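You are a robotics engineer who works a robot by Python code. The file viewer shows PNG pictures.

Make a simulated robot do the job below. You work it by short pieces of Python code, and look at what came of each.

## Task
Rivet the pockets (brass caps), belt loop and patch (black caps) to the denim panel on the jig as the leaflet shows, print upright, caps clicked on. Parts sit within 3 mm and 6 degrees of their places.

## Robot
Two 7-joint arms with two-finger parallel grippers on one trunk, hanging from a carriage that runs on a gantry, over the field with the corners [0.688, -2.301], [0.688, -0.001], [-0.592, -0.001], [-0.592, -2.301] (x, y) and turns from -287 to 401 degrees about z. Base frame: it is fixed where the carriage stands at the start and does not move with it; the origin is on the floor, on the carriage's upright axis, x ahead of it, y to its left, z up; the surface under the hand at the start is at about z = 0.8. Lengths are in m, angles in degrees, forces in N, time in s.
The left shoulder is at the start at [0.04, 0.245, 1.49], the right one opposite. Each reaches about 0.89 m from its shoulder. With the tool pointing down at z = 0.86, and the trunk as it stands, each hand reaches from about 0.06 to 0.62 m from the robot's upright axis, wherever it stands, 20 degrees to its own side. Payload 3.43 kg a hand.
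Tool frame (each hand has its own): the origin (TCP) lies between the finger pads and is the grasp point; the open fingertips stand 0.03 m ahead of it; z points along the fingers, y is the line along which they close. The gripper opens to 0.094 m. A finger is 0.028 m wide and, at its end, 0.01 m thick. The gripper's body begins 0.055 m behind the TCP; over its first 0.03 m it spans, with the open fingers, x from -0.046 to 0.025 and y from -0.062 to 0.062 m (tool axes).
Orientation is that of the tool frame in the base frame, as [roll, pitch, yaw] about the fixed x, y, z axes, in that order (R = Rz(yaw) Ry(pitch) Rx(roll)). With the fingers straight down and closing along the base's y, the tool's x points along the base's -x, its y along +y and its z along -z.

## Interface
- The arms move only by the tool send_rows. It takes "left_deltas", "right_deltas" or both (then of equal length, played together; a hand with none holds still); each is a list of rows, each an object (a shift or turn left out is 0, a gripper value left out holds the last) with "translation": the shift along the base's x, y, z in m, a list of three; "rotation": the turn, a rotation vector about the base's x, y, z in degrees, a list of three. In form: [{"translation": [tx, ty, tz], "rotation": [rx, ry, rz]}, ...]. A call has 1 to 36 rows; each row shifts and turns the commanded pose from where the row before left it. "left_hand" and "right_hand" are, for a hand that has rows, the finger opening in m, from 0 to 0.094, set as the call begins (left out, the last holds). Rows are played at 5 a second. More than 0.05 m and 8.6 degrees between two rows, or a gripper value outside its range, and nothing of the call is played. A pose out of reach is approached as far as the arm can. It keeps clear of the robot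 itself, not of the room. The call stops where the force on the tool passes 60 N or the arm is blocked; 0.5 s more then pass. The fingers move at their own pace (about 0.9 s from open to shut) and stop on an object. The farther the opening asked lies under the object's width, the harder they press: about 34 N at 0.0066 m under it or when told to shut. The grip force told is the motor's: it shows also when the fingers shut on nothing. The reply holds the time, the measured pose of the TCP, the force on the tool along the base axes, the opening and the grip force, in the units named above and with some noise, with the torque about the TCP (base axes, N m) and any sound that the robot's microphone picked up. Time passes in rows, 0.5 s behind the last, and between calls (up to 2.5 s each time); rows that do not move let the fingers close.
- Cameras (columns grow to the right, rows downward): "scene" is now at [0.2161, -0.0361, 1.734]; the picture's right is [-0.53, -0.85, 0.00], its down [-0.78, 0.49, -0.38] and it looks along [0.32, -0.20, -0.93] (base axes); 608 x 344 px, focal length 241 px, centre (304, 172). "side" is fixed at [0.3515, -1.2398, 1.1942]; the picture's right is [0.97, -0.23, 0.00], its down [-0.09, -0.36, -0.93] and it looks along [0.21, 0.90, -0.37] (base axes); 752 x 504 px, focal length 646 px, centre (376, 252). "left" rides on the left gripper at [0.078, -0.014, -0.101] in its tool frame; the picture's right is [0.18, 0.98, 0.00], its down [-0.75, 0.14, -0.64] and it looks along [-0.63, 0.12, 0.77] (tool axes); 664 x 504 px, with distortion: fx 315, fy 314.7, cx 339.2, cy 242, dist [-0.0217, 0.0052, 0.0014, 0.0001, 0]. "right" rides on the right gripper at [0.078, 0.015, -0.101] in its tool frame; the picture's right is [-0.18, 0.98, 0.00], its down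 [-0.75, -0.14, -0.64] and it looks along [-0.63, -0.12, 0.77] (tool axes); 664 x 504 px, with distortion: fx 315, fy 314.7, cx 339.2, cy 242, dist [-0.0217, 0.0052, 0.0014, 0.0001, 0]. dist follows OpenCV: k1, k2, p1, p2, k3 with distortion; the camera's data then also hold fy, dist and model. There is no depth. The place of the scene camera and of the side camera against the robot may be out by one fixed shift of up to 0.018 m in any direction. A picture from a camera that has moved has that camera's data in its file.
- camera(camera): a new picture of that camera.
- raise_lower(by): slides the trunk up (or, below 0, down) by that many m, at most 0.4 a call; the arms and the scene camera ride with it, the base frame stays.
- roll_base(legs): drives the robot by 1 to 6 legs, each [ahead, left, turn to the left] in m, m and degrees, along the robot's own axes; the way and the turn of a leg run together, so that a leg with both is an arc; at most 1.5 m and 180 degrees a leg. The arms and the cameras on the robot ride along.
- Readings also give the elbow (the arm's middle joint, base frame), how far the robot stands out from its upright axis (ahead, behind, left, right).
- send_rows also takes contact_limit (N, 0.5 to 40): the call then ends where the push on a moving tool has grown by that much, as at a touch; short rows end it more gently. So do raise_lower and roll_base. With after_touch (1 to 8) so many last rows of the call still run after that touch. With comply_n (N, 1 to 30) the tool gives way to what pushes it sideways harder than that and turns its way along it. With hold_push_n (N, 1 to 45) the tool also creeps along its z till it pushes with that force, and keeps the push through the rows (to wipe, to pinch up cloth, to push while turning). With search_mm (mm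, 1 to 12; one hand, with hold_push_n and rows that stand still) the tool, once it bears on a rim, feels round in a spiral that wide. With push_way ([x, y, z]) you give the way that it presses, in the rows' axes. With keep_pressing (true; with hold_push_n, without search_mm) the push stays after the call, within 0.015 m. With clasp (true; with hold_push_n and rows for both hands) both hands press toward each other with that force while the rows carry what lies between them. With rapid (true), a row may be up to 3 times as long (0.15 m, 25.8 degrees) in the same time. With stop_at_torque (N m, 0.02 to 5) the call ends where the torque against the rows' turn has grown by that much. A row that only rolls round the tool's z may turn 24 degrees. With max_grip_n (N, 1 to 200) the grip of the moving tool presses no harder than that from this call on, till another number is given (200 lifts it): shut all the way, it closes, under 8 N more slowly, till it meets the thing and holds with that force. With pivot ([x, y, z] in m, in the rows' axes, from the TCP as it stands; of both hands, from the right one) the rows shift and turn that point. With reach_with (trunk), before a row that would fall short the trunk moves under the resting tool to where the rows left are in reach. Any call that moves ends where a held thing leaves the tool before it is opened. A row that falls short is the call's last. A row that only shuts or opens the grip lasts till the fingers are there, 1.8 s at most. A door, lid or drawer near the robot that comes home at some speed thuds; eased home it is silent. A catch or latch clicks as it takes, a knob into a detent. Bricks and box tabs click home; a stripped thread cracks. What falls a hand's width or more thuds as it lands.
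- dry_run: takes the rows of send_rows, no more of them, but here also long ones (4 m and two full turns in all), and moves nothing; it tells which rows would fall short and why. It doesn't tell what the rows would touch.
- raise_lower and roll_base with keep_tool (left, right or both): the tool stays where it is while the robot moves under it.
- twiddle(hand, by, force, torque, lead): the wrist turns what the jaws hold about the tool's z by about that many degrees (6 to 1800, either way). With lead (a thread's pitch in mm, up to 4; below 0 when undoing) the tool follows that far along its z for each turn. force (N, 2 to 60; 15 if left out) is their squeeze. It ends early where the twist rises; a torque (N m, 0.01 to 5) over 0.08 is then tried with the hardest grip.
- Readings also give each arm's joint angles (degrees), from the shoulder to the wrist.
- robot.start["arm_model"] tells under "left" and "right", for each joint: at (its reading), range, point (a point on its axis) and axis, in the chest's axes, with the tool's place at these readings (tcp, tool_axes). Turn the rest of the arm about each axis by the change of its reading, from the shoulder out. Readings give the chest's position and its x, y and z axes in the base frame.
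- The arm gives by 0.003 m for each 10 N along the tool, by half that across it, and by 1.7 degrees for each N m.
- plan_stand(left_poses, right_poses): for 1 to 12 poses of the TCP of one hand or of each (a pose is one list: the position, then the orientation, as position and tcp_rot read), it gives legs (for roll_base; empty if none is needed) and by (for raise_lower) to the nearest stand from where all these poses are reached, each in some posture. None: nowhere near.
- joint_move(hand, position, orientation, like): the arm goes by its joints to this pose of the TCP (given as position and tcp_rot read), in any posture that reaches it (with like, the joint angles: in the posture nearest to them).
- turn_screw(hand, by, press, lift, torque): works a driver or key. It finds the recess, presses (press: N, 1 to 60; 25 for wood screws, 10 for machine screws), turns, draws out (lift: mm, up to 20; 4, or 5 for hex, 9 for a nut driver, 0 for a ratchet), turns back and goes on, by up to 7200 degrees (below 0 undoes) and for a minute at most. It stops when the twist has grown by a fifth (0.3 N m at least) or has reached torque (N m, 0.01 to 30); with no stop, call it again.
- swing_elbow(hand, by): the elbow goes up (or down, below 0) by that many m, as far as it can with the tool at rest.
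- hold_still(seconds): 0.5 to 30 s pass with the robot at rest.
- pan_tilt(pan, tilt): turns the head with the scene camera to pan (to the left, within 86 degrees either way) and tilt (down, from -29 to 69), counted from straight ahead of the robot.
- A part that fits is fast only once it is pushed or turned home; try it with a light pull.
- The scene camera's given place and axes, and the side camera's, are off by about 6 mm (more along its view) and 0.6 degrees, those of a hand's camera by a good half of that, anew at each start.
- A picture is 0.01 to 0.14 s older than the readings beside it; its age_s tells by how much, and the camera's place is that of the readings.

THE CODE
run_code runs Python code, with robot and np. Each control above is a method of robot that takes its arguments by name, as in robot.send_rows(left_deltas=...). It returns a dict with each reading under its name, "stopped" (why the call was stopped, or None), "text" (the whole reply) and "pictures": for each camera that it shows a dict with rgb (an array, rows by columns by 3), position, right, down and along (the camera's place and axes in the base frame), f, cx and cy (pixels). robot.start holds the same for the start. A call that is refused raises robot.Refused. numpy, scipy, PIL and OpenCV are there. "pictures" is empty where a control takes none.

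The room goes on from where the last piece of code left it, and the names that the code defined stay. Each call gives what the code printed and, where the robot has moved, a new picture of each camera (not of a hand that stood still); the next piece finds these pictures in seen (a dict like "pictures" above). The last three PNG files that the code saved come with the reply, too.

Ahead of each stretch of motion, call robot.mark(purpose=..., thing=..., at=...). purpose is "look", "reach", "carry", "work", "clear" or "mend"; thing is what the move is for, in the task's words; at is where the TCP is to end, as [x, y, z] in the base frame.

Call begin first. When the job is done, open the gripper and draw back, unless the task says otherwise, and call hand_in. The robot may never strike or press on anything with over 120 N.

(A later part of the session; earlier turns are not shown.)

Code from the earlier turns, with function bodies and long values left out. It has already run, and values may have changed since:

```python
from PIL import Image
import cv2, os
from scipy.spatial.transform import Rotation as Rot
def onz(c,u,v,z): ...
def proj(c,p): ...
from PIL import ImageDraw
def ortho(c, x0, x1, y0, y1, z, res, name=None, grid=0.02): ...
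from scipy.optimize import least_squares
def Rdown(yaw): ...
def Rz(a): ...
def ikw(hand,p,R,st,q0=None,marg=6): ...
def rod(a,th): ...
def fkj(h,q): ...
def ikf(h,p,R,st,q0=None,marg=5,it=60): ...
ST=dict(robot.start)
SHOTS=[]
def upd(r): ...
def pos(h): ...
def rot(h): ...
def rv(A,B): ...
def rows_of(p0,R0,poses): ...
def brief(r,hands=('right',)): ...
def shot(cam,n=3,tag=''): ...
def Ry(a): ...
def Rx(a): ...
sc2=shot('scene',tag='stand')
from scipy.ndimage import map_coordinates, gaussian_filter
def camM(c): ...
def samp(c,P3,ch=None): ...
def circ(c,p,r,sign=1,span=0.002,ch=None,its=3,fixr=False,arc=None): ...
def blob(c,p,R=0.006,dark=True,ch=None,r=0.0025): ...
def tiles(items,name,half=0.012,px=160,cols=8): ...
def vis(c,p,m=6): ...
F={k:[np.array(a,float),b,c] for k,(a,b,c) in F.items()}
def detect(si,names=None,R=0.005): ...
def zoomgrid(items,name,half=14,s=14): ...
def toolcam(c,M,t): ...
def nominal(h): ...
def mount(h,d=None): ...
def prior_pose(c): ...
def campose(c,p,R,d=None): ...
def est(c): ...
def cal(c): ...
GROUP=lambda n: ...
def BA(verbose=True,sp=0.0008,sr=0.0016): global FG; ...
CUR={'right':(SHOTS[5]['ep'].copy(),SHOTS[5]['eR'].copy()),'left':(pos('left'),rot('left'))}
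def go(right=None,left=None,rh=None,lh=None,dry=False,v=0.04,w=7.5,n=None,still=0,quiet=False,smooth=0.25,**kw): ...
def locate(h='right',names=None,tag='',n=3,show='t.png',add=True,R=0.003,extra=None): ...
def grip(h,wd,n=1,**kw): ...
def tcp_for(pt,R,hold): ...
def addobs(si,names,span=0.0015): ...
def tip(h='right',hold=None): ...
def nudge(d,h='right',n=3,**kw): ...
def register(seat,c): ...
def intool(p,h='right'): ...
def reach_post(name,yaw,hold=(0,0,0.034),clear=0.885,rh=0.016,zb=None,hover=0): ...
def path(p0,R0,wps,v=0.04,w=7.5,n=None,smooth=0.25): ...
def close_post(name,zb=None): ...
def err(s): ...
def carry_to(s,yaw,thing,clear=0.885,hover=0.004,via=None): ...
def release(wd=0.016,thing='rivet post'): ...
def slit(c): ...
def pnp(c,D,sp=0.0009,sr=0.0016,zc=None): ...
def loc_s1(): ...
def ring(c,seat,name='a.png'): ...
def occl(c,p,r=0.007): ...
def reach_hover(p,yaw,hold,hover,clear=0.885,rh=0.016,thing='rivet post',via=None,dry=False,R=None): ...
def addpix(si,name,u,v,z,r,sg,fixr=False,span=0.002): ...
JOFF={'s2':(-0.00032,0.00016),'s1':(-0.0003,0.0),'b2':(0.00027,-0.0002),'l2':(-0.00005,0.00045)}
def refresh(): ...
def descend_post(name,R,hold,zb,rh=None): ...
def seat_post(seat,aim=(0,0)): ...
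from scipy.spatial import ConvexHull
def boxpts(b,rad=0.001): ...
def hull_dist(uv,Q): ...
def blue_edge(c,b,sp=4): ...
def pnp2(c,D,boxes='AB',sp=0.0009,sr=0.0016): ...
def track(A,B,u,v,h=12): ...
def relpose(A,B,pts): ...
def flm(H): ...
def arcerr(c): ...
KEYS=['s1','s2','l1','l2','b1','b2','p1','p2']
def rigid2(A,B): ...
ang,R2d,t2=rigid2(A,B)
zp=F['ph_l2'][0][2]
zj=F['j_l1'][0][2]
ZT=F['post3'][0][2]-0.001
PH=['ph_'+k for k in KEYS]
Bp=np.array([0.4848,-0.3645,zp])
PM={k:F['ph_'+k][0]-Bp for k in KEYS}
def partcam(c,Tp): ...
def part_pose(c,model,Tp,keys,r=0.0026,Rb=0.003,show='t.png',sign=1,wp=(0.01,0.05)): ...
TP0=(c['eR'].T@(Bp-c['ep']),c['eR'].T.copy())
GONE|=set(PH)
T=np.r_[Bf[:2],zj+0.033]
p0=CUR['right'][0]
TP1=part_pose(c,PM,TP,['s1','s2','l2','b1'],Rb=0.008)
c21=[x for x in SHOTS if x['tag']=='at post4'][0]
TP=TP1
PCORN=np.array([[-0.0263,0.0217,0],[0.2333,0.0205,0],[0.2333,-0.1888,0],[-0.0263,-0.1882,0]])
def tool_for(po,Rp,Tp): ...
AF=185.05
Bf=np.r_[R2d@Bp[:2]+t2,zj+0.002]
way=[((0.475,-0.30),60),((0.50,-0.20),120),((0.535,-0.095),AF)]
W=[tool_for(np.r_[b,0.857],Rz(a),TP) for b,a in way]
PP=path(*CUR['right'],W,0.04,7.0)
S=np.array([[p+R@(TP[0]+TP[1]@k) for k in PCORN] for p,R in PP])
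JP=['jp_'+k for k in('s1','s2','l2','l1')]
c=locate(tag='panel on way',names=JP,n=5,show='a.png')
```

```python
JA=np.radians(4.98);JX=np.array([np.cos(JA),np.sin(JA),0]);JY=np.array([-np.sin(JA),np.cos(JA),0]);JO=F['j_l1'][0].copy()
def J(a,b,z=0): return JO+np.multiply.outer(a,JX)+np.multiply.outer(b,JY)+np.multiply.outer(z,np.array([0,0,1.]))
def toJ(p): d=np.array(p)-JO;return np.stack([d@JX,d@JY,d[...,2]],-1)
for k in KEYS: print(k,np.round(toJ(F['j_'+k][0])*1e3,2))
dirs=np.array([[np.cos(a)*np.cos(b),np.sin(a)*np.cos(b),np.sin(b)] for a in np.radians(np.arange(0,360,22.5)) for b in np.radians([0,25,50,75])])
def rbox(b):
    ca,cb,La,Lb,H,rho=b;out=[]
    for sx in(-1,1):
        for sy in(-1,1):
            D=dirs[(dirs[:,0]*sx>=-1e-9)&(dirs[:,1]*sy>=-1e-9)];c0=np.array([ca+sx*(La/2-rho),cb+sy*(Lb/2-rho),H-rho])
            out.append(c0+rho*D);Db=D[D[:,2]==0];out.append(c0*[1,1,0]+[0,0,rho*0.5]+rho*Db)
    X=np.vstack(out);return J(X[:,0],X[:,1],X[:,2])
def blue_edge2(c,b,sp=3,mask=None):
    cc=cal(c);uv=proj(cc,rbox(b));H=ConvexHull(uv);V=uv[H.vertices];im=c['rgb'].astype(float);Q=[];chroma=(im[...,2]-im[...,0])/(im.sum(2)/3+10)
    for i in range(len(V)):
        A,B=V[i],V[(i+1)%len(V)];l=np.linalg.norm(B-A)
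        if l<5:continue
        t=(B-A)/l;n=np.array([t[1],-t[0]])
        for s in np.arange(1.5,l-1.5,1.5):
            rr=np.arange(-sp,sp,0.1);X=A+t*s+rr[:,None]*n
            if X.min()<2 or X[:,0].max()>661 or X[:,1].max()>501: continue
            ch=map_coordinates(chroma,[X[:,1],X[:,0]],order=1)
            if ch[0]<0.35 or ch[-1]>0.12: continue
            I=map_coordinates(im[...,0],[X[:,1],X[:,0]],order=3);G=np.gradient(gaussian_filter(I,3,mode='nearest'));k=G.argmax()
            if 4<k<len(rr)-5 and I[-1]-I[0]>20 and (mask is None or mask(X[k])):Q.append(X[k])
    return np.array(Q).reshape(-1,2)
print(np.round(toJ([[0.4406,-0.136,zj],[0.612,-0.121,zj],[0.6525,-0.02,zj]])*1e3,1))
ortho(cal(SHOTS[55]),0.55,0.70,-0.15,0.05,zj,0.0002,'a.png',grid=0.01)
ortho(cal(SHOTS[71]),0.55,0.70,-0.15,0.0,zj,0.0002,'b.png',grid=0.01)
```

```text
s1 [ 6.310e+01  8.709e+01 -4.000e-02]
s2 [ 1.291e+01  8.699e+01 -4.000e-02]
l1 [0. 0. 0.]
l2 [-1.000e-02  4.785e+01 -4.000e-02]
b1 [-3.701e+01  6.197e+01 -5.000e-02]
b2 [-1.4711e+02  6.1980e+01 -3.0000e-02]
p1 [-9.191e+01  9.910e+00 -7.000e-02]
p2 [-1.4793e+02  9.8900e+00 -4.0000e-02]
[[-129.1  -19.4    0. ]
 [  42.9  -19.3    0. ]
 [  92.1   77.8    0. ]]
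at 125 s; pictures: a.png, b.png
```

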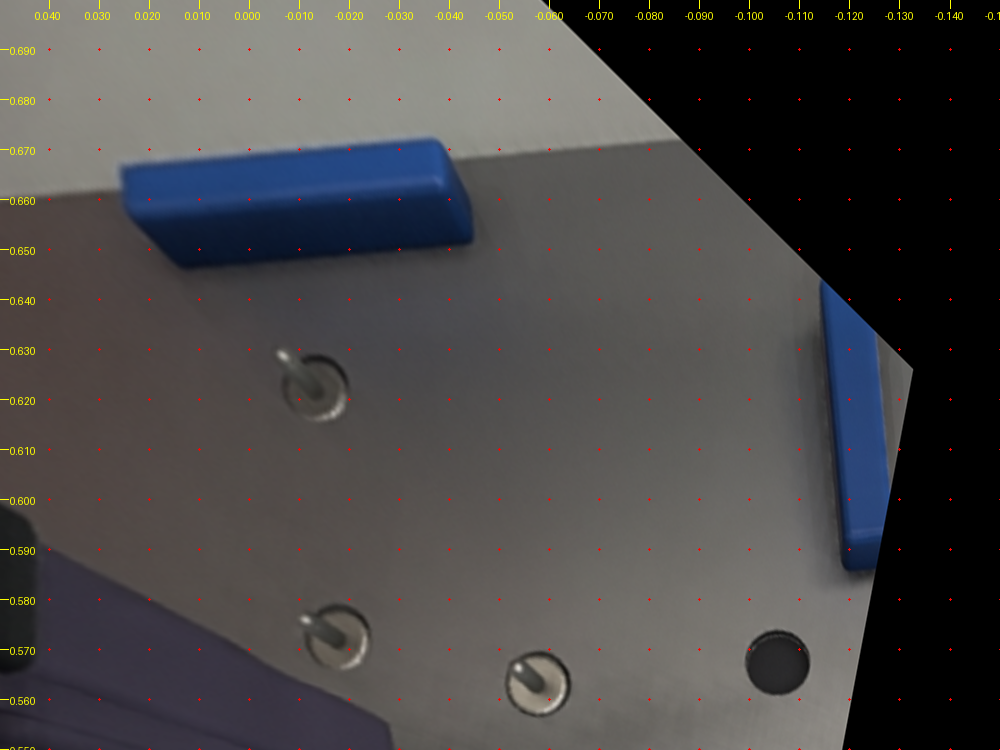

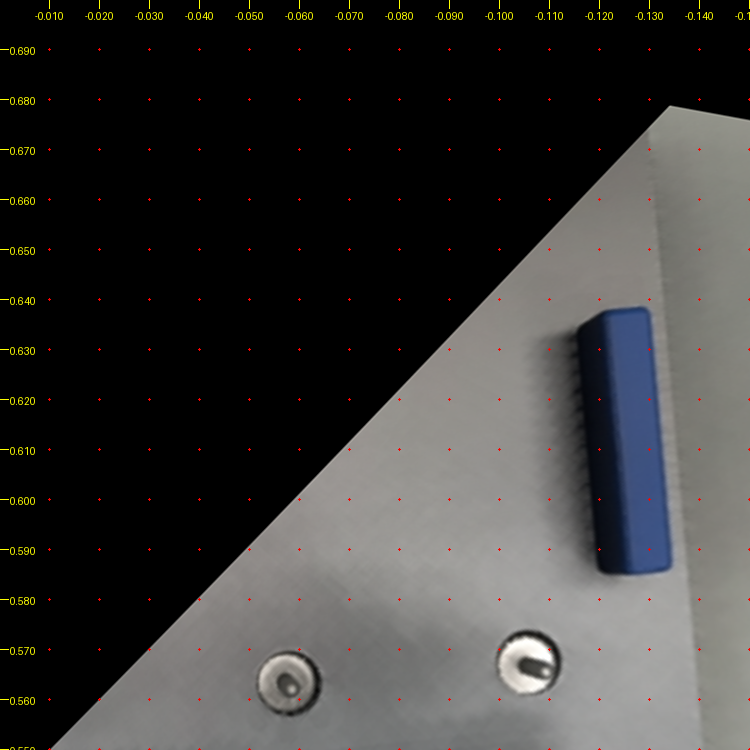

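```python
PAT={'l1':(0,0),'l2':(0,48),'s1':(63,87),'s2':(13,87),'b1':(-37,62),'b2':(-147,62),'p1':(-92,10),'p2':(-148,10)};PAT={k:np.array(v)*1e-3 for k,v in PAT.items()}
c=SHOTS[71];cc=cal(c)
D=[]
for k in('l1','l2'):
    it,d=ring(c,k);D.append(('j_'+k,proj(cc,it[1])[0]))
pnp(c,D)
RB={'A':np.array([-0.129,-0.019,0.05,0.008,0.011,0.001]),'B':np.array([0.041,-0.019,0.05,0.008,0.011,0.001]),'C':np.array([0.092,0.075,0.008,0.06,0.011,0.001])}
use={'A':[2,5,29,33,46,48],'B':[10,14,15,18,20,55,57,62,64,71],'C':[18,20,55,57,58,62]}
for nm in 'ABC':
    for it in range(4):
        E=[(cal(SHOTS[i]),blue_edge2(SHOTS[i],RB[nm],7 if it<2 else 3),i) for i in use[nm]];E=[e for e in E if len(e[1])>5]
        def f(x):
            B=rbox(np.r_[x*1e-3,0.001]);return np.concatenate([hull_dist(proj(cc,B),Q) for cc,Q,i in E]+[(x-RB[nm][:5]*1e3)*0.05])
        s=least_squares(f,RB[nm][:5]*1e3,loss='soft_l1',f_scale=0.3,diff_step=1e-4);RB[nm][:5]=s.x*1e-3
    print(nm,np.round(s.x,2),np.median(abs(s.fun)),[(e[2],len(e[1]),round(float(np.median(abs(hull_dist(proj(e[0],rbox(RB[nm])),e[1])))),2)) for e in E])
def edge_line(c,P0,P1,n,span=0.002,step=0.002,sign=0,ch=None,cc=None):
    cc=cal(c) if cc is None else cc;L=np.linalg.norm(P1-P0);ss=np.arange(0,L,step)/L;rr=np.arange(-span,span,0.00005)
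    B=P0+np.outer(ss,P1-P0);t=(P1-P0)/L
    I=np.mean([samp(cc,B[:,None,:]+t*o+rr[None,:,None]*n,ch) for o in(-0.0007,0,0.0007)],0);G=np.gradient(gaussian_filter(I,(0,3),mode='nearest'),axis=1);G=abs(G) if sign==0 else G*sign
    k=G.argmax(1);ok=(k>3)&(k<len(rr)-4)&np.array([vis(cc,b,6) for b in B]);return (B+rr[k][:,None]*n)[ok],G.max(1)[ok]
for i,(a0,b0),(a1,b1),n in [(55,(0.106,0.012),(0.106,0.04),JX),(57,(0.106,0.012),(0.106,0.04),JX),(10,(0.106,-0.025),(0.106,0.02),JX),(20,(0.106,-0.025),(0.106,0.03),JX),(71,(-0.01,-0.033),(0.1,-0.033),JY),(62,(-0.06,-0.033),(0.06,-0.033),JY),(33,(-0.18,-0.033),(0.0,-0.033),JY),(10,(0.0,-0.033),(0.1,-0.033),JY)]:
    Q,g=edge_line(SHOTS[i],J(a0,b0),J(a1,b1),n,0.003);j=toJ(Q)*1e3;x,y=(j[:,1],j[:,0]) if n is JX else (j[:,0],j[:,1])
    s=least_squares(lambda p:y-p[0]-p[1]*(x-x.mean()),[np.median(y),0],loss='cauchy',f_scale=0.1);print(i,len(Q),'off',round(s.x[0],2),'ang',round(np.degrees(s.x[1]),3),'mad',round(np.median(abs(s.fun)),3))
```

```text
l1 rim vs map [ 0.   -0.18] 0.08 post in seat [-0.63  0.08] 0.06
l2 rim vs map [-0.02  0.1 ] 0.07 post in seat [0.08 0.37] 0.06
[ 0.06 -0.51 -0.52  0.02  0.06  0.34] [ 0.01 -0.09  0.    0.07]
A [-128.65  -19.31   49.26    9.59   11.07] 0.2983749829929394 [(2, 109, 0.51), (5, 105, 0.51), (29, 103, 0.31), (33, 107, 0.3), (46, 182, 0.2), (48, 199, 0.2)]
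B [ 41.2  -19.11  49.19   9.33  11.45] 0.3898541344915287 [(10, 101, 0.22), (14, 93, 0.3), (15, 120, 0.1), (18, 124, 0.1), (20, 123, 0.1), (55, 138, 1.01), (57, 115, 1.21), (62, 188, 0.49), (64, 193, 0.39), (71, 178, 0.4)]
C [91.95 81.55  7.76 58.48 12.31] 0.09467334661073323 [(18, 75, 0.1), (20, 80, 0.1), (55, 141, 0.09), (57, 146, 0.1), (58, 146, 0.09)]
55 13 off 106.04 ang -0.094 mad 0.025
57 9 off 106.08 ang -0.096 mad 0.026
10 23 off 106.02 ang -0.081 mad 0.055
20 28 off 106.0 ang 0.06 mad 0.047
71 55 off -33.06 ang 0.01 mad 0.897
62 59 off -33.3 ang 0.16 mad 0.027
33 88 off -33.02 ang 0.036 mad 0.056
10 50 off -32.95 ang 0.045 mad 0.035
at 125 s; pictures: none, as the robot has not moved
```

```python
# panel model on the exact grid, in its own frame
A=np.array([J(*PAT[k])[:2] for k in KEYS]);B=np.array([PM[k][:2] for k in KEYS]);ang,Rr,tt=rigid2(A,B)
PM={k:np.r_[Rr@J(*PAT[k])[:2]+tt,0] for k in KEYS}
POST={k:J(*PAT[k])[:2]+np.array(JOFF[k]) for k in KEYS};POST['l1']=J(*PAT['l1'])[:2]+[-0.00055,0.00005]
def minimax(model,keys,init):
    from scipy.optimize import minimize
    X=np.array([model[k][:2] for k in keys]);Y=np.array([POST[k] for k in keys]);a,R0,t0=rigid2(X,Y)
    f=lambda x:(np.linalg.norm((X@Rz(np.degrees(a)+x[2])[:2,:2].T+t0+x[:2]*1e-3-Y)*1e3,axis=1)**8).sum()**(1/8)
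    s=minimize(f,np.zeros(3),method='Nelder-Mead',options=dict(initial_simplex=np.vstack([np.zeros(3),np.eye(3)*0.1])));A=np.degrees(a)+s.x[2];t=t0+s.x[:2]*1e-3
    print('goal',t,A,np.round(np.linalg.norm(X@Rz(A)[:2,:2].T+t-Y,axis=1)*1e3,2));return t,A
GT,GA=minimax(PM,KEYS,None)
TP=part_pose(SHOTS[69],PM,TP,['s1','s2','l2','b1'],Rb=0,show=None,wp=(0.0002,0.002))
T,R=tool_for(np.r_[GT,zj+0.0175],Rz(GA),TP)
go(right=[(T+[-0.012,0,0.01],R),(T,R)],v=0.03)
c=shot('right',6,'panel hover');c['ep'],c['eR']=prior_pose(c)
cc=cal(c);ortho(cc,0.56,0.72,-0.16,0.02,zj,0.0002,'a.png',grid=0.01)
```

```text
goal [ 0.62632346 -0.0914068 ] -174.88886124018492 [0.39 0.26 0.47 0.31 0.16 0.24 0.31 0.48]
part moved in tool [ 0.    0.02 -0.03] deg [-0.    0.01  0.02] sd [0.04 0.06 0.14] [0.07 0.08 0.03] res [-0.    0.01 -0.   -0.02 -0.   -0.02  0.01  0.02]
right t 126.2 p [0.6293, -0.0864, 0.8604] rot [-179.9, 0.0, 56.1] F [0.4, 0.0, -1.3] w 0.0164 g 34.1 q [55.7, 7.4, -107.2, 60.3, -54.3, -19.2, -78.6]
   read-cmd [-0.7 -0.8  0.4] [ 0.12  0.06 -0.2 ] elbow [0.5899, -0.3202, 1.2904]
at 126 s; pictures: scene, right, side, a.png
```

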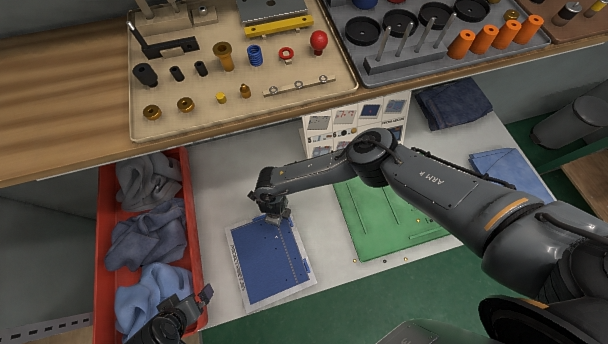

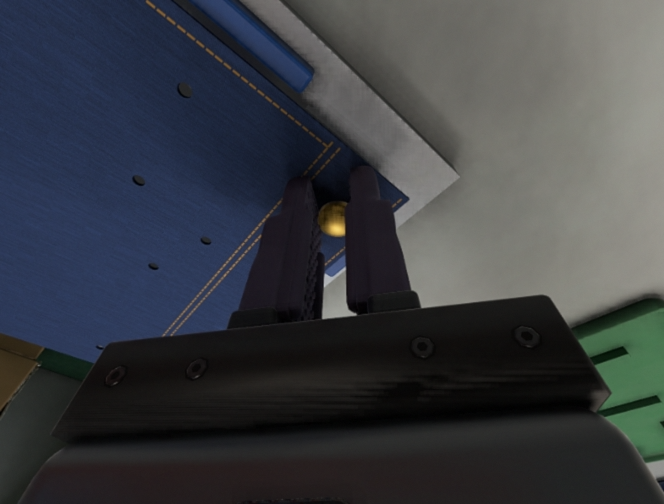

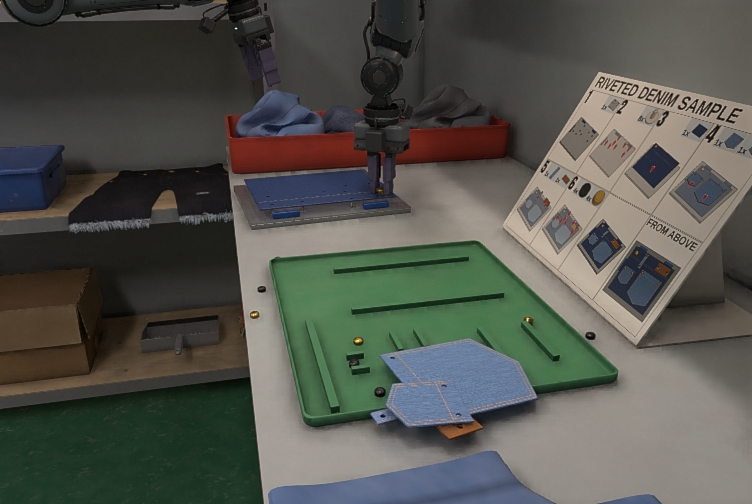

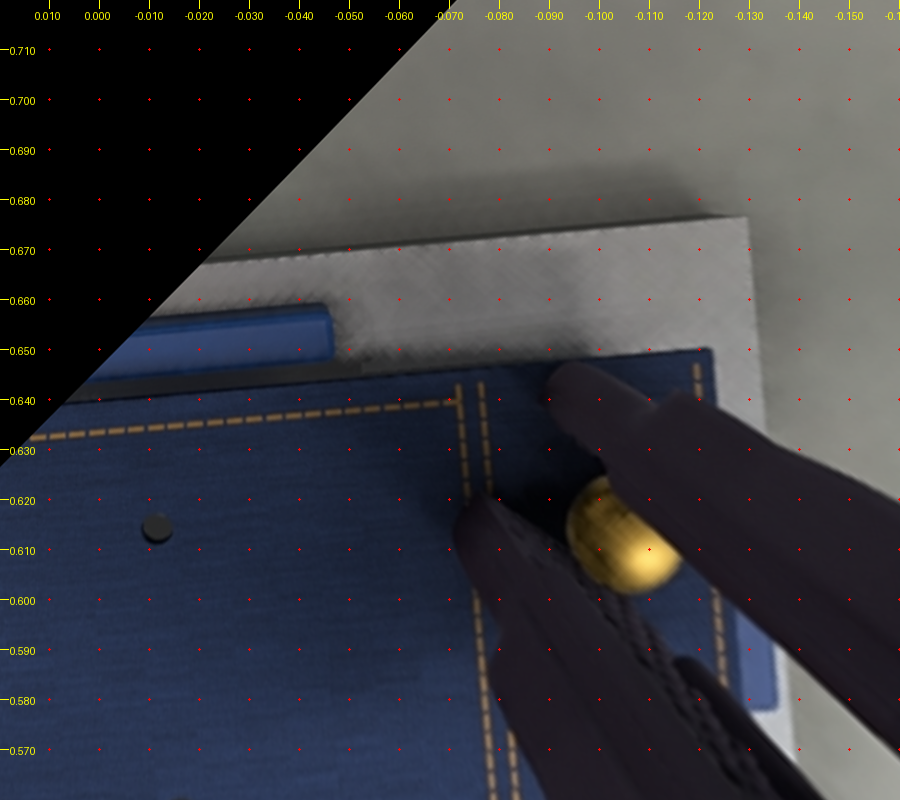

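```python
def loc_edges(c,show='a.png',lines=None,boxes=('C',),sp=0.001,sr=0.0016,verbose=True):
    p0,R0=prior_pose(c)
    if 'ep' not in c: c['ep'],c['eR']=p0,R0
    lines=lines or [('far',(0.1055,-0.028),(0.1055,0.068),0,-1),('top',(0.073,-0.033),(0.102,-0.033),1,0),('top',(-0.002,-0.033),(0.008,-0.033),1,0)]
    for it in range(3):
        cc=cal(c);LU=[]
        for nm,a,b,ax,sg in lines:
            Q,g=edge_line(c,J(*a),J(*b),(JX,JY)[ax],0.003 if it==0 else 0.001,0.001,sg);LU.append((proj(cc,Q),ax,a[ax],nm))
        E=[(rbox(RB[b]),blue_edge2(c,RB[b],5 if it==0 else 2.5)) for b in boxes];E=[e for e in E if len(e[1])>3]
        def parts(x):
            x=x*1e-3;k=campose(c,p0+x[:3],Rot.from_rotvec(x[3:6]).as_matrix()@R0);out=[]
            for U,ax,val,nm in LU:
                K=np.array([[c['f'],0,c['cx']],[0,c['fy'],c['cy']],[0,0,1.]]);n=cv2.undistortPoints(U.reshape(-1,1,2),K,np.array(c['dist'],float)).reshape(-1,2)
                d=np.outer(n[:,0],k['right'])+np.outer(n[:,1],k['down'])+k['along'];X=k['position']+d*((zj-k['position'][2])/d[:,2])[:,None]
                out.append((toJ(X)[:,ax]-val-(x[6] if nm=='far' else 0))*1e3)
            return out,[hull_dist(proj(k,B),Q)*0.45 for B,Q in E]
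        def f(x):
            L,Bx=parts(x);rob=lambda q:q/(1+(q/0.15)**2)**0.25
            return np.concatenate([x[:3]*1e-3/sp,x[3:6]*1e-3/sr,[x[6]/0.3]]+[rob(q)/0.15*min(1,np.sqrt(30/len(q))) for q in L]+[rob(q)/0.15*min(1,np.sqrt(12/len(q))) for q in Bx])
        s=least_squares(f,np.zeros(7)+1e-2,diff_step=None,method='lm');x=s.x*1e-3;c['ep']=p0+x[:3];c['eR']=Rot.from_rotvec(x[3:6]).as_matrix()@R0
    L,Bx=parts(s.x);sd=np.sqrt(np.diag(np.linalg.inv(s.jac.T@s.jac)))
    if verbose:print('edges',np.round(s.x,2),'sd',np.round(sd,2),[(len(q),round(float(np.median(abs(q))),3)) for q in L+Bx])
    CUR[c['cam']]=(c['ep'].copy(),c['eR'].copy())
    if show:
        x0,y0,x1,y1,sc_=160,0,480,300,4;I=Image.fromarray((255*(c['rgb']/255.)**0.7).astype(np.uint8)).crop((x0,y0,x1,y1)).resize(((x1-x0)*sc_,(y1-y0)*sc_),Image.BICUBIC);D=ImageDraw.Draw(I)
        for U in [l[0] for l in LU]+[e[1] for e in E]:
            for u,v in U:D.ellipse([((u-x0+.5)*sc_-1,(v-y0+.5)*sc_-1),((u-x0+.5)*sc_+1,(v-y0+.5)*sc_+1)],fill=(255,0,0))
        for b in 'BC':
            uv=proj(cal(c),rbox(RB[b]));V=uv[ConvexHull(uv).vertices];D.line([((u-x0+.5)*sc_,(v-y0+.5)*sc_) for u,v in np.vstack([V,V[:1]])],fill=(0,255,0))
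        I.save(show)
def part_world(Tp,h='right'):
    p,R=CUR[h];return p+R@Tp[0],R@Tp[1]
def report(model,Tp,keys):
    t,R=part_world(Tp)
    for k in keys:
        w=t+R@model[k];print(k,'hole-post',np.round((w[:2]-POST[k])*1e3,2),'top z',round((w[2]-zj)*1e3,1))
    print('origin err',np.round((t[:2]-GT)*1e3,2),'rot err',np.round(rv(Rz(GA),R),3))
loc_edges(c,boxes=('C','B'))
TP3=part_pose(c,PM,TP,['s1','s2','l2','b1'],Rb=0,show=None,wp=(0.0002,0.002))
report(PM,TP,KEYS)
```

```text
edges [-1.58  0.04 -0.22 -0.34 -0.91 -0.31 -0.23] sd [0.07 0.14 0.22 1.5  1.11 0.69 0.06] [(97, 0.037), (30, 0.002), (11, 0.004), (62, 0.045), (12, 0.047)]
part moved in tool [-0.02  0.1   0.05] deg [-0.06  0.03  0.11] sd [0.04 0.06 0.14] [0.07 0.08 0.03] res [ 0.    0.03 -0.03 -0.07 -0.02 -0.03  0.05  0.08]
s1 hole-post [-0.52 -0.63] top z 17.6
s2 hole-post [-0.68 -0.7 ] top z 17.7
l1 hole-post [-0.73 -0.49] top z 17.5
l2 hole-post [-1.15 -0.83] top z 17.6
b1 hole-post [-1.08 -0.57] top z 17.7
b2 hole-post [-1.19  0.12] top z 17.8
p1 hole-post [-1.47 -0.38] top z 17.6
p2 hole-post [-1.68 -0.14] top z 17.7
origin err [-1.15 -0.75] rot err [ 0.113  0.085 -0.184]
at 126 s; pictures: a.png
```

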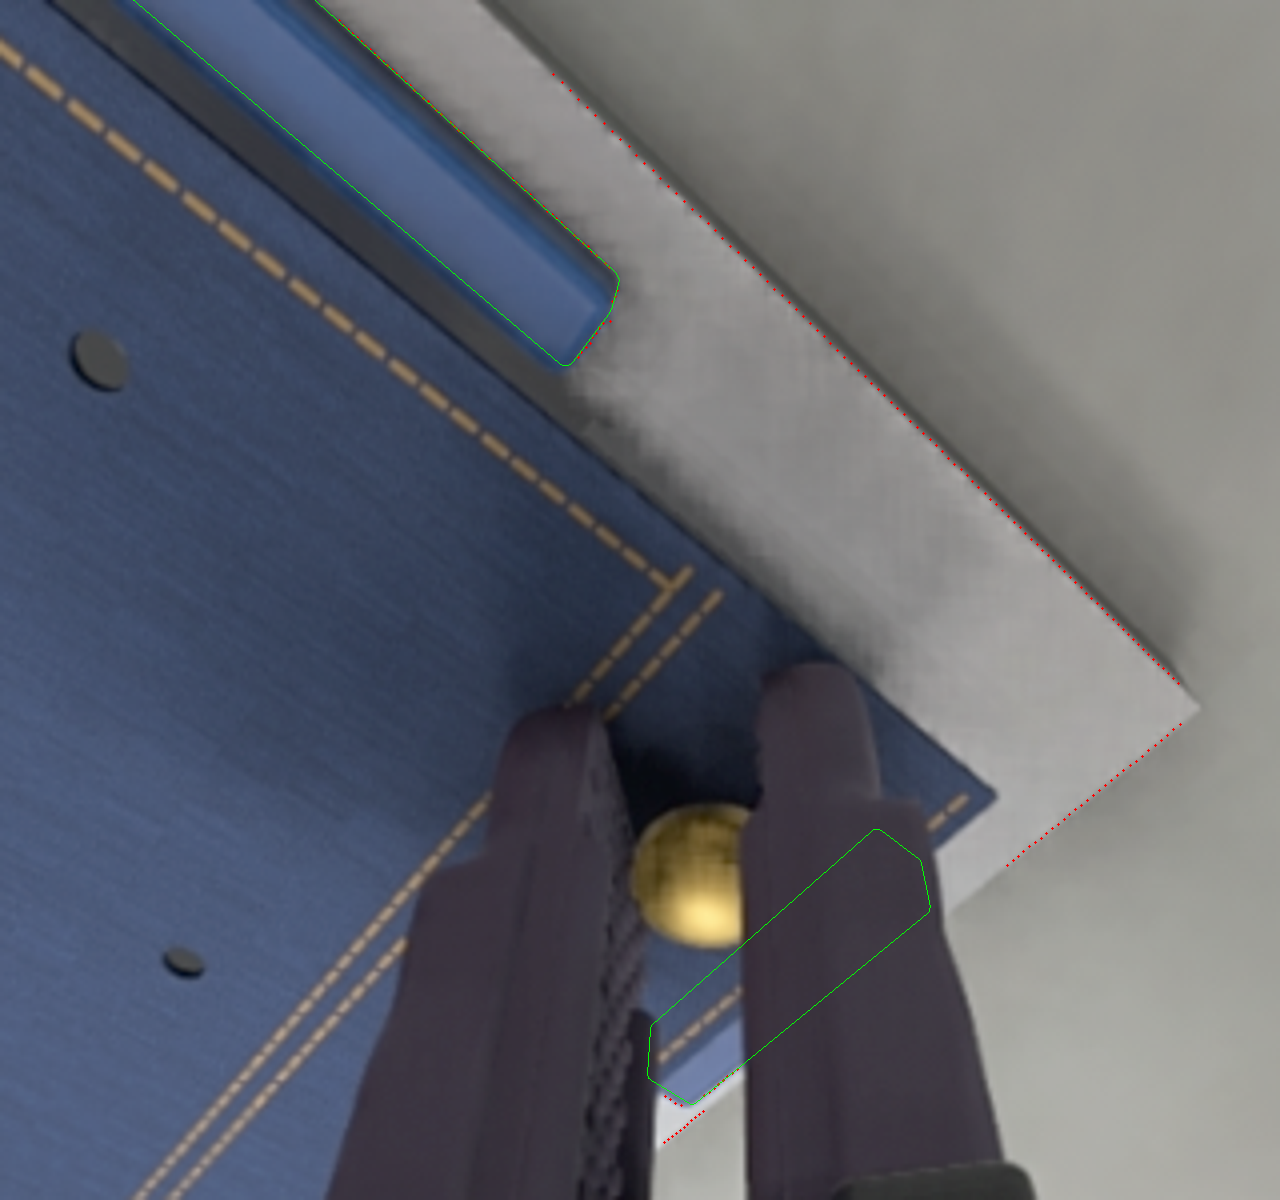

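```python
def part_track(A,B,Tp,pts,h=8):
    pc=partcam(A,Tp);X=[];U=[]
    for u,v in pts:
        a=A['rgb'][...,0].astype(np.float32);b=B['rgb'][...,0].astype(np.float32)
        Y_,X_=np.mgrid[v-h:v+h+1,u-h:u+h+1].astype(float);T=map_coordinates(a,[Y_,X_],order=3);T=(T-T.mean())/T.std()
        def g(d):
            I=map_coordinates(b,[Y_+d[1]-10,X_+d[0]-10],order=3);return ((I-I.mean())/I.std()-T).ravel()
        s=least_squares(g,[10.,10.],diff_step=1e-3);d=s.x-10;X.append(onz(pc,u,v,0));U.append([u+d[0],v+d[1]])
    X=np.array(X);U=np.array(U);print(np.round(U-np.array(pts),2).tolist())
    def f(x):
        x=x*1e-3;return np.r_[(proj(partcam(A,(Tp[0]+x[:3],Rot.from_rotvec(x[3:]).as_matrix()@Tp[1])),X)-U).ravel()/0.05,x[:3]/0.002,x[3:]/0.02]
    s=least_squares(f,np.zeros(6));x=s.x*1e-3;print('moved',np.round(s.x[:3],2),np.round(np.degrees(x[3:]),3),np.round(np.std(s.fun[:-6])*0.05,3))
    return (Tp[0]+x[:3],Rot.from_rotvec(x[3:]).as_matrix()@Tp[1])
PTS=[(160,12),(190,35),(230,67),(270,99),(305,127),(328,147),(250,247),(220,277),(185,314),(60,60),(60,200),(110,260)]
TP4=part_track(SHOTS[69],c,TP,PTS[:9]);_=part_track(SHOTS[69],SHOTS[67],TP,PTS[:5]+PTS[7:9])
report(PM,TP4,KEYS)
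```

```text
[[0.33, -0.16], [0.25, -0.18], [0.23, -0.12], [0.18, -0.05], [0.14, -0.03], [0.12, -0.02], [-0.05, -0.09], [-0.06, -0.16], [0.02, -0.32]]
moved [-0.01  0.02 -0.03] [-0.113 -0.026  0.049] 0.029
[[0.15, -0.36], [-0.07, -0.38], [-0.24, -0.28], [-0.35, -0.14], [-0.48, -0.08], [-0.7, -0.17], [-0.63, -0.34]]
moved [ 0.02 -0.28 -0.14] [-0.268 -0.246  0.112] 0.032
s1 hole-post [-0.45 -0.64] top z 17.5
s2 hole-post [-0.61 -0.67] top z 17.5
l1 hole-post [-0.73 -0.45] top z 17.5
l2 hole-post [-1.11 -0.79] top z 17.5
b1 hole-post [-1.03 -0.5 ] top z 17.5
b2 hole-post [-1.16  0.28] top z 17.5
p1 hole-post [-1.47 -0.27] top z 17.5
p2 hole-post [-1.69  0.02] top z 17.5
origin err [-1.14 -0.76] rot err [ 0.029  0.005 -0.233]
at 126 s; pictures: none, as the robot has not moved
```

```python
TPc=TP4
def panel_step(z,gain=1.0,rg=1.0,n=3):
    t,Rp=part_world(TPc);w=rv(Rp,Rz(GA))*np.array([0,0,rg]);Rn=Rot.from_rotvec(w,degrees=True).as_matrix()@Rp
    T,R=tool_for(np.r_[t[:2]+gain*(GT-t[:2]),zj+z],Rn,TPc);go(right=[(T,R)],n=n,quiet=True);panel_look()
def panel_look():
    global TPc
    c=shot('right',6,'panel');c['ep'],c['eR']=CUR['right'];loc_edges(c,boxes=('C','B'),show=None);TPc=part_track(SHOTS[69],c,TP,PTS[:9]);report(PM,TPc,KEYS);print(ST['right_wrist_force'],ST['right_wrist_torque'],ST['right_tcp_rot'])
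    pc=partcam(c,TPc);t,Rp=part_world(TPc);g=dict(pc);g['rgb']=(255*np.clip(c['rgb']/140.,0,1)**0.7).astype(np.uint8)
    tiles([(g,PM[k],0.0027,k) for k in('s1','s2','l2','b1')],'a.png',half=0.005,px=300,cols=4)
panel_step(0.0135)
```

```text
edges [-1.33 -1.46 -1.67 -0.42 -0.58 -1.52 -0.34] sd [0.07 0.21 0.28 1.51 1.11 0.72 0.07] [(97, 0.031), (30, 0.043), (10, 0.05), (55, 0.042), (14, 0.048)]
[[0.36, -0.19], [0.27, -0.2], [0.24, -0.11], [0.19, -0.06], [0.14, -0.05], [0.11, -0.02], [-0.05, -0.1], [-0.06, -0.18], [0.01, -0.34]]
moved [-0.01  0.01 -0.03] [-0.122 -0.029  0.054] 0.028
s1 hole-post [ 0.17 -0.19] top z 11.3
s2 hole-post [ 0.05 -0.69] top z 11.2
l1 hole-post [ 0.77 -0.53] top z 11.3
l2 hole-post [-0.07 -0.91] top z 11.2
b1 hole-post [-0.09 -0.98] top z 11.1
b2 hole-post [-0.12 -1.25] top z 10.9
p1 hole-post [ 0.01 -1.23] top z 11.1
p2 hole-post [-0.16 -1.47] top z 11.0
origin err [ 0.22 -0.28] rot err [-0.057 -0.135  0.314]
[-1.1, 0.9, -0.5] [-0.05, -0.03, -0.01] [179.9, 0.0, 56.7]
at 127 s; pictures: scene, right, side, a.png
```

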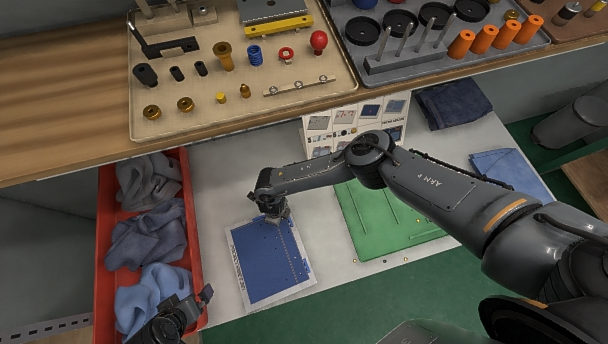

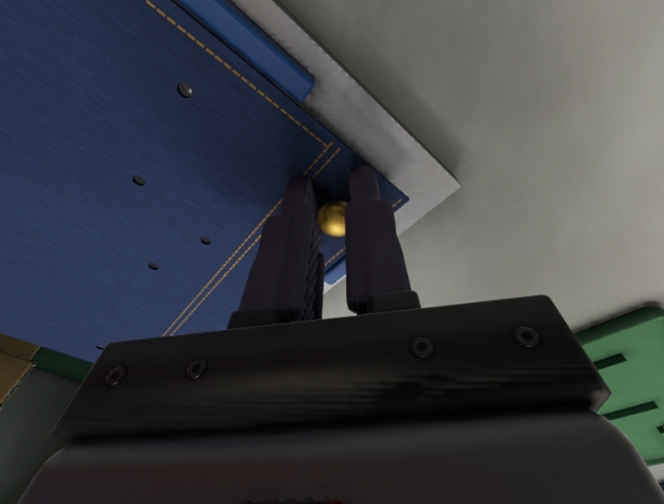

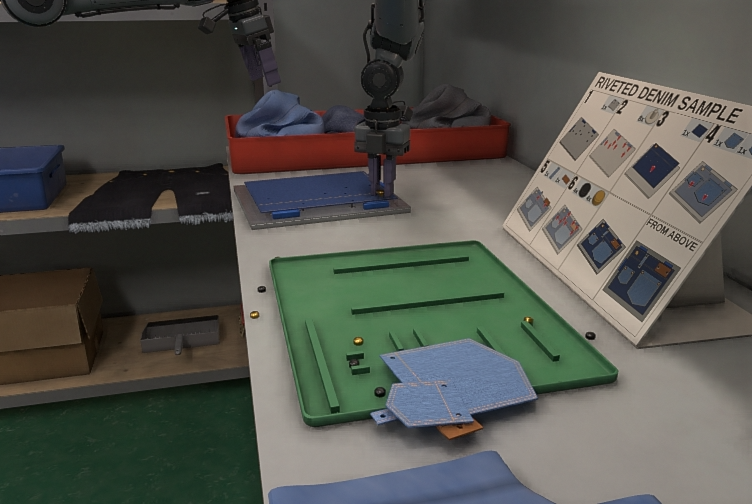

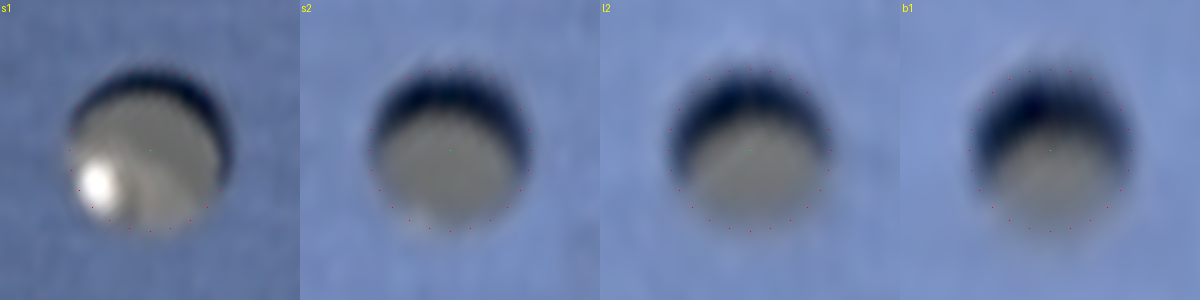

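```python
for i,c in enumerate(SHOTS):
    if c['cam']=='right' and 'ep' in c:
        R=c['eR'];y=np.degrees(np.arctan2(-R[1,0],-R[0,0]));t=rv(Rdown(y),R);R1=prior_pose(c)[1]
        print(i,c['tag'][:16].ljust(16),'yaw %.2f'%y,'tilt',np.round(t[:2],2),'p',np.round(c['ep']*1e3,1),'read',np.round(c['tcp']*1e3,1),'cam-read',np.round((2*prior_pose(c)[0]-2*c['tcp'])*1e3,1))
```

```text
.5  852.9] read [ 533.1 -254.4  852.6] cam-read [0.9 0.3 0.8]
8 at post1         yaw 44.80 tilt [ 0.04 -0.26] p [ 534.3 -253.6  834.1] read [ 533.9 -254.1  833.8] cam-read [1.  0.  0.9]
9 gripped post1    yaw 44.80 tilt [-0.01 -0.29] p [ 534.7 -253.8  834.1] read [ 534.1 -254.3  833.8] cam-read [1.  0.1 0.9]
10 over l2          yaw 44.79 tilt [ 0.04 -0.32] p [564.4 -59.9 850.1] read [564.3 -59.4 851.1] cam-read [-0.1 -1.  -0. ]
11 over l2 b        yaw 44.80 tilt [ 0.   -0.29] p [560.8 -57.8 848.6] read [560.9 -57.9 847.9] cam-read [-0.5  0.6  1.2]
12 over l2 c        yaw 44.81 tilt [-0.   -0.29] p [560.5 -58.3 848.7] read [560.9 -57.9 847.9] cam-read [-0.5  0.5  1.2]
13 over l2 d        yaw 44.77 tilt [ 0.02 -0.34] p [562.7 -57.4 847.3] read [562.1 -56.9 847.6] cam-read [ 1.  -0.6 -0.4]
14 l2 touch         yaw 44.80 tilt [ 0.03 -0.23] p [563.  -57.3 843.8] read [563.  -57.  843.6] cam-read [ 0.5 -0.6  1.1]
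15 l2 released      yaw 44.78 tilt [ 0.04 -0.35] p [566.9 -61.7 879.8] read [566.5 -62.3 879.7] cam-read [1.3 0.  0.5]
16 at post2         yaw 45.32 tilt [0.02 0.2 ] p [ 494.8 -290.7  832. ] read [ 495.3 -290.3  832.1] cam-read [-0.9  0.1 -0.2]
17 gripped post2    yaw 45.30 tilt [0.09 0.2 ] p [ 496.  -290.7  834.8] read [ 495.4 -291.   834.4] cam-read [ 0.3  0.9 -0. ]
18 over rivet post  yaw 44.75 tilt [-0.1  -0.08] p [574.2 -18.  850.3] read [574.1 -18.5 850.8] cam-read [-0.1 -0.5 -0.9]
19 aim              yaw 44.77 tilt [-0.03 -0.06] p [572.9 -18.6 848.6] read [571.8 -17.9 848.4] cam-read [ 1.   0.3 -0. ]
20 touch s2         yaw 44.71 tilt [-0.06 -0.1 ] p [572.5 -17.  844.7] read [572.7 -17.2 844.1] cam-read [0.1 0.1 1.1]
21 at post4         yaw 45.20 tilt [0.02 0.21] p [ 658.1 -224.7  833.9] read [ 657.8 -225.4  833.6] cam-read [0.6 1.5 0.6]
22 gripped post4    yaw 45.20 tilt [0.02 0.2 ] p [ 658.  -224.6  833.9] read [ 657.7 -225.3  833.6] cam-read [0.6 1.4 0.6]
23 over rivet post  yaw 45.23 tilt [0.05 0.16] p [622.5 -14.  850. ] read [622.8 -13.  850.1] cam-read [ 0.  -0.4  0.3]
24 touch s1         yaw 45.13 tilt [0.05 0.16] p [622.2 -15.  844.2] read [621.9 -14.  842.5] cam-read [ 0.8 -0.4  1.6]
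25 s1               yaw 45.13 tilt [0.03 0.12] p [621.9 -13.8 844.3] read [623.  -13.  843.1] cam-read [-0.7  0.7  0.4]
26 s1 open          yaw 45.13 tilt [0.03 0.12] p [621.9 -13.8 844.3] read [622.8 -13.1 843. ] cam-read [-0.2  0.2  1.4]
27 at post3         yaw 44.77 tilt [ 0.1 -0.3] p [ 421.8 -224.3  834. ] read [ 421.3 -224.2  833.6] cam-read [ 1.  -0.3  0.7]
28 gripped post3    yaw 44.77 tilt [ 0.11 -0.3 ] p [ 421.9 -224.3  834.1] read [ 421.4 -224.2  833.7] cam-read [ 1.1 -0.2  0.8]
29 over rivet post  yaw 44.73 tilt [-0.09 -0.15] p [416.3 -58.6 849.6] read [415.2 -58.6 849.4] cam-read [ 1.6 -0.8  0.1]
30 aim              yaw 44.80 tilt [-0.22 -0.07] p [416.6 -57.5 847.7] read [415.6 -56.4 846.7] cam-read [ 0.7 -0.2  1.4]
31 aim              yaw 44.80 tilt [-0.17 -0.12] p [414.3 -57.6 847.7] read [414.2 -56.6 846.8] cam-read [0.6 0.7 1.3]
32 aim              yaw 44.80 tilt [-0.17 -0.11] p [414.3 -57.6 847.7] read [414.3 -56.6 846.8] cam-read [0.5 0.7 1.3]
33 touch b2         yaw 44.74 tilt [-0.17 -0.17] p [415.2 -56.9 843.9] read [415.7 -56.8 843.5] cam-read [-1.1  0.3  0.6]
34 over post5       yaw 0.41 tilt [0.29 0.21] p [ 450.3 -588.5  863.2] read [ 449.6 -588.6  862.6] cam-read [0.1 0.5 1.2]
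35 at post5         yaw -0.04 tilt [0.32 0.22] p [ 451.4 -589.1  838.6] read [ 450.4 -589.2  837.6] cam-read [ 1.7 -0.2  1.1]
36 gripped post5    yaw -0.07 tilt [0.22 0.09] p [ 451.  -588.9  838.4] read [ 450.1 -589.2  837.6] cam-read [ 0.8 -0.3  1.4]
37 over rivet post  yaw 45.13 tilt [-0.09 -0.19] p [ 419.9 -109.8  851.8] read [ 419.8 -109.8  851.1] cam-read [ 0.2 -0.4  1.4]
38 aim              yaw 45.15 tilt [-0.06 -0.12] p [ 419.7 -108.   848.7] read [ 419.3 -107.1  846.9] cam-read [ 0.1 -2.2  1.9]
39 aim              yaw 45.15 tilt [-0.04 -0.13] p [ 418.5 -109.   847.8] read [ 418.9 -108.9  847.2] cam-read [ 0.3  0.5 -0. ]
40 touch p2         yaw 45.13 tilt [-0.09 -0.12] p [ 418.3 -109.3  846. ] read [ 418.2 -109.7  844.5] cam-read [-1.   1.1  1.2]
41 p2 again         yaw 45.18 tilt [-0.03 -0.17] p [ 419.3 -107.5  844.6] read [ 418.5 -107.6  844.8] cam-read [ 1.1 -0.2  0.4]
42 p2 open          yaw 45.13 tilt [-0.09 -0.12] p [ 418.7 -108.5  846. ] read [ 419.5 -109.6  845.6] cam-read [ 0.4  0.5 -0.2]
43 over post6       yaw -0.03 tilt [ 0.09 -0.07] p [ 412.4 -466.9  859.4] read [ 411.9 -467.5  859.9] cam-read [ 0.3  0.9 -0.2]
44 at post6         yaw -0.02 tilt [ 0.09 -0.16] p [ 412.1 -466.   837.9] read [ 412.2 -465.4  837.4] cam-read [ 0.5 -0.7  1. ]
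45 gripped post6    yaw -0.01 tilt [ 0.09 -0.16] p [ 412.2 -466.   837.9] read [ 412.3 -465.4  837.4] cam-read [ 0.5 -0.7  1. ]
46 over rivet post  yaw 44.86 tilt [-0.23  0.14] p [482.4 -97.  852.6] read [482.7 -97.3 852.2] cam-read [-0.1 -0.1 -0.9]
47 aim              yaw 44.77 tilt [-0.22  0.17] p [481.1 -97.2 849.8] read [480.1 -97.  849. ] cam-read [0.5 0.3 1.9]
48 touch p1         yaw 44.87 tilt [-0.22  0.19] p [480.9 -97.6 843.5] read [480.1 -97.3 843.1] cam-read [0.9 1.2 1.3]
49 p1 centred       yaw 44.78 tilt [-0.21  0.18] p [481.3 -96.8 843.9] read [480.5 -96.6 844.1] cam-read [ 1.5 -0.2 -0.1]
50 p1 centred       yaw 44.79 tilt [-0.15  0.2 ] p [481.9 -97.  843.4] read [479.9 -96.9 844.6] cam-read [ 2.8 -0.3 -0. ]
51 p1 open          yaw 44.83 tilt [-0.15  0.2 ] p [482.  -97.  843.5] read [480.  -96.9 844.5] cam-read [ 2.8 -0.4 -0. ]
52 over post8       yaw 89.85 tilt [ 0.26 -0.22] p [ 422.6 -769.7  864.6] read [ 421.7 -768.5  864.8] cam-read [ 1.7 -1.3 -0.1]
53 at post8         yaw 89.85 tilt [ 0.26 -0.22] p [ 423.3 -768.1  834.7] read [ 422.6 -767.2  833.9] cam-read [0.6 0.1 1.2]
54 gripped post8    yaw 89.88 tilt [ 0.24 -0.25] p [ 423.4 -768.1  835.5] read [ 422.9 -767.1  835.6] cam-read [ 1.6 -2.3 -0.3]
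55 over rivet post  yaw 90.33 tilt [-0.1   0.22] p [526.4 -39.3 851.8] read [527.  -38.2 850.9] cam-read [-1.1 -1.5  0.1]
56 aim              yaw 90.21 tilt [-0.06  0.26] p [525.2 -40.2 851.1] read [526.3 -40.4 851.6] cam-read [-0.9 -0.5 -0.4]
57 touch b1         yaw 90.30 tilt [-0.1   0.19] p [525.2 -38.7 844.7] read [525.6 -38.7 844. ] cam-read [-0.6  0.8  0.5]
58 b1 open          yaw 90.31 tilt [-0.12  0.21] p [525.2 -38.8 844.6] read [525.6 -38.8 843.9] cam-read [-0.6  0.7  0.5]
59 over post7       yaw -179.98 tilt [0.03 0.06] p [ 664.1 -624.1  861.7] read [ 663.7 -623.9  861.8] cam-read [ 1.3 -1.3 -0.7]
60 at post7         yaw 179.97 tilt [0.03 0.13] p [ 664.7 -623.   839.5] read [ 664.8 -623.   840.2] cam-read [ 1.8 -0.2  0.5]
61 gripped post7    yaw 179.95 tilt [-0.08  0.14] p [ 663.7 -623.2  839.8] read [ 664.8 -622.9  840.2] cam-read [ 1.8 -0.3  0.4]
62 over rivet post  yaw -179.95 tilt [0.02 0.14] p [ 559.6 -106.8  852.6] read [ 559.2 -106.5  851.9] cam-read [0.1 0.2 1.6]
63 aim              yaw 179.91 tilt [-0.03  0.08] p [ 557.7 -105.9  850.4] read [ 558.7 -105.   849.5] cam-read [ 0.1 -1.6  0.6]
64 touch l1         yaw 179.99 tilt [-0.01  0.06] p [ 557.8 -105.3  846. ] read [ 557.4 -104.2  845.9] cam-read [ 1.3 -1.6  0.2]
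65 l1 open          yaw 179.99 tilt [-0.01  0.05] p [ 557.9 -105.3  846. ] read [ 557.4 -104.1  845.8] cam-read [ 1.3 -1.7  0.3]
66 over button      yaw 51.26 tilt [-0.36 -0.01] p [ 481.4 -368.5  860.4] read [ 480.9 -369.3  860.6] cam-read [1.4 0.5 0.4]
67 touch panel      yaw 51.29 tilt [-0.29 -0.03] p [ 480.3 -369.6  844.3] read [ 480.3 -368.5  845. ] cam-read [-0.4 -0.6  0.3]
68 gripped panel    yaw 51.20 tilt [-0.22 -0.  ] p [ 480.3 -369.8  844.2] read [ 480.2 -368.6  845. ] cam-read [-0.4 -0.7  0.3]
71 panel on way     yaw -123.86 tilt [-0.34  0.26] p [530.8 -92.1 877.9] read [530.  -91.8 878. ] cam-read [1.5 0.5 0.8]
72 panel hover      yaw -123.89 tilt [0.05 0.1 ] p [629.  -86.4 860. ] read [629.3 -86.4 860.4] cam-read [ 2.5 -0.1 -0.4]
73 panel            yaw -123.33 tilt [-0.03 -0.03] p [630.2 -85.9 853.9] read [631.1 -84.8 854.8] cam-read [0.8 0.8 1.6]
at 127 s; pictures: none, as the robot has not moved
```

```python
r=upd(robot.send_rows(right_deltas=[{'translation':[-0.0001,0.0003,0.0006],'rotation':[0,0,-0.12]},{'translation':[-0.0001,0.0002,0.0]},{'translation':[0,0,0]}]))
panel_look()
```

```text
edges [-1.08 -0.22 -0.15 -0.64 -1.01 -1.35 -0.21] sd [0.07 0.16 0.24 1.5  1.1  0.72 0.07] [(97, 0.036), (30, 0.047), (11, 0.043), (74, 0.047), (12, 0.043)]
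[[0.39, -0.21], [0.3, -0.22], [0.27, -0.13], [0.21, -0.06], [0.16, -0.04], [0.12, -0.01], [-0.06, -0.1], [-0.07, -0.19], [0.0, -0.36]]
moved [-0.01  0.02 -0.04] [-0.132 -0.034  0.06 ] 0.031
s1 hole-post [0.45 0.75] top z 12.9
s2 hole-post [0.33 0.26] top z 12.7
l1 hole-post [1.03 0.43] top z 12.8
l2 hole-post [0.2  0.05] top z 12.8
b1 hole-post [ 0.18 -0.01] top z 12.6
b2 hole-post [ 0.15 -0.26] top z 12.3
p1 hole-post [ 0.27 -0.25] top z 12.6
p2 hole-post [ 0.1  -0.48] top z 12.4
origin err [0.49 0.67] rot err [-0.077 -0.169  0.302]
[0.5, -0.3, -0.5] [-0.06, -0.06, 0.02] [179.9, 0.0, 56.7]
at 128 s; pictures: scene, side, a.png
```

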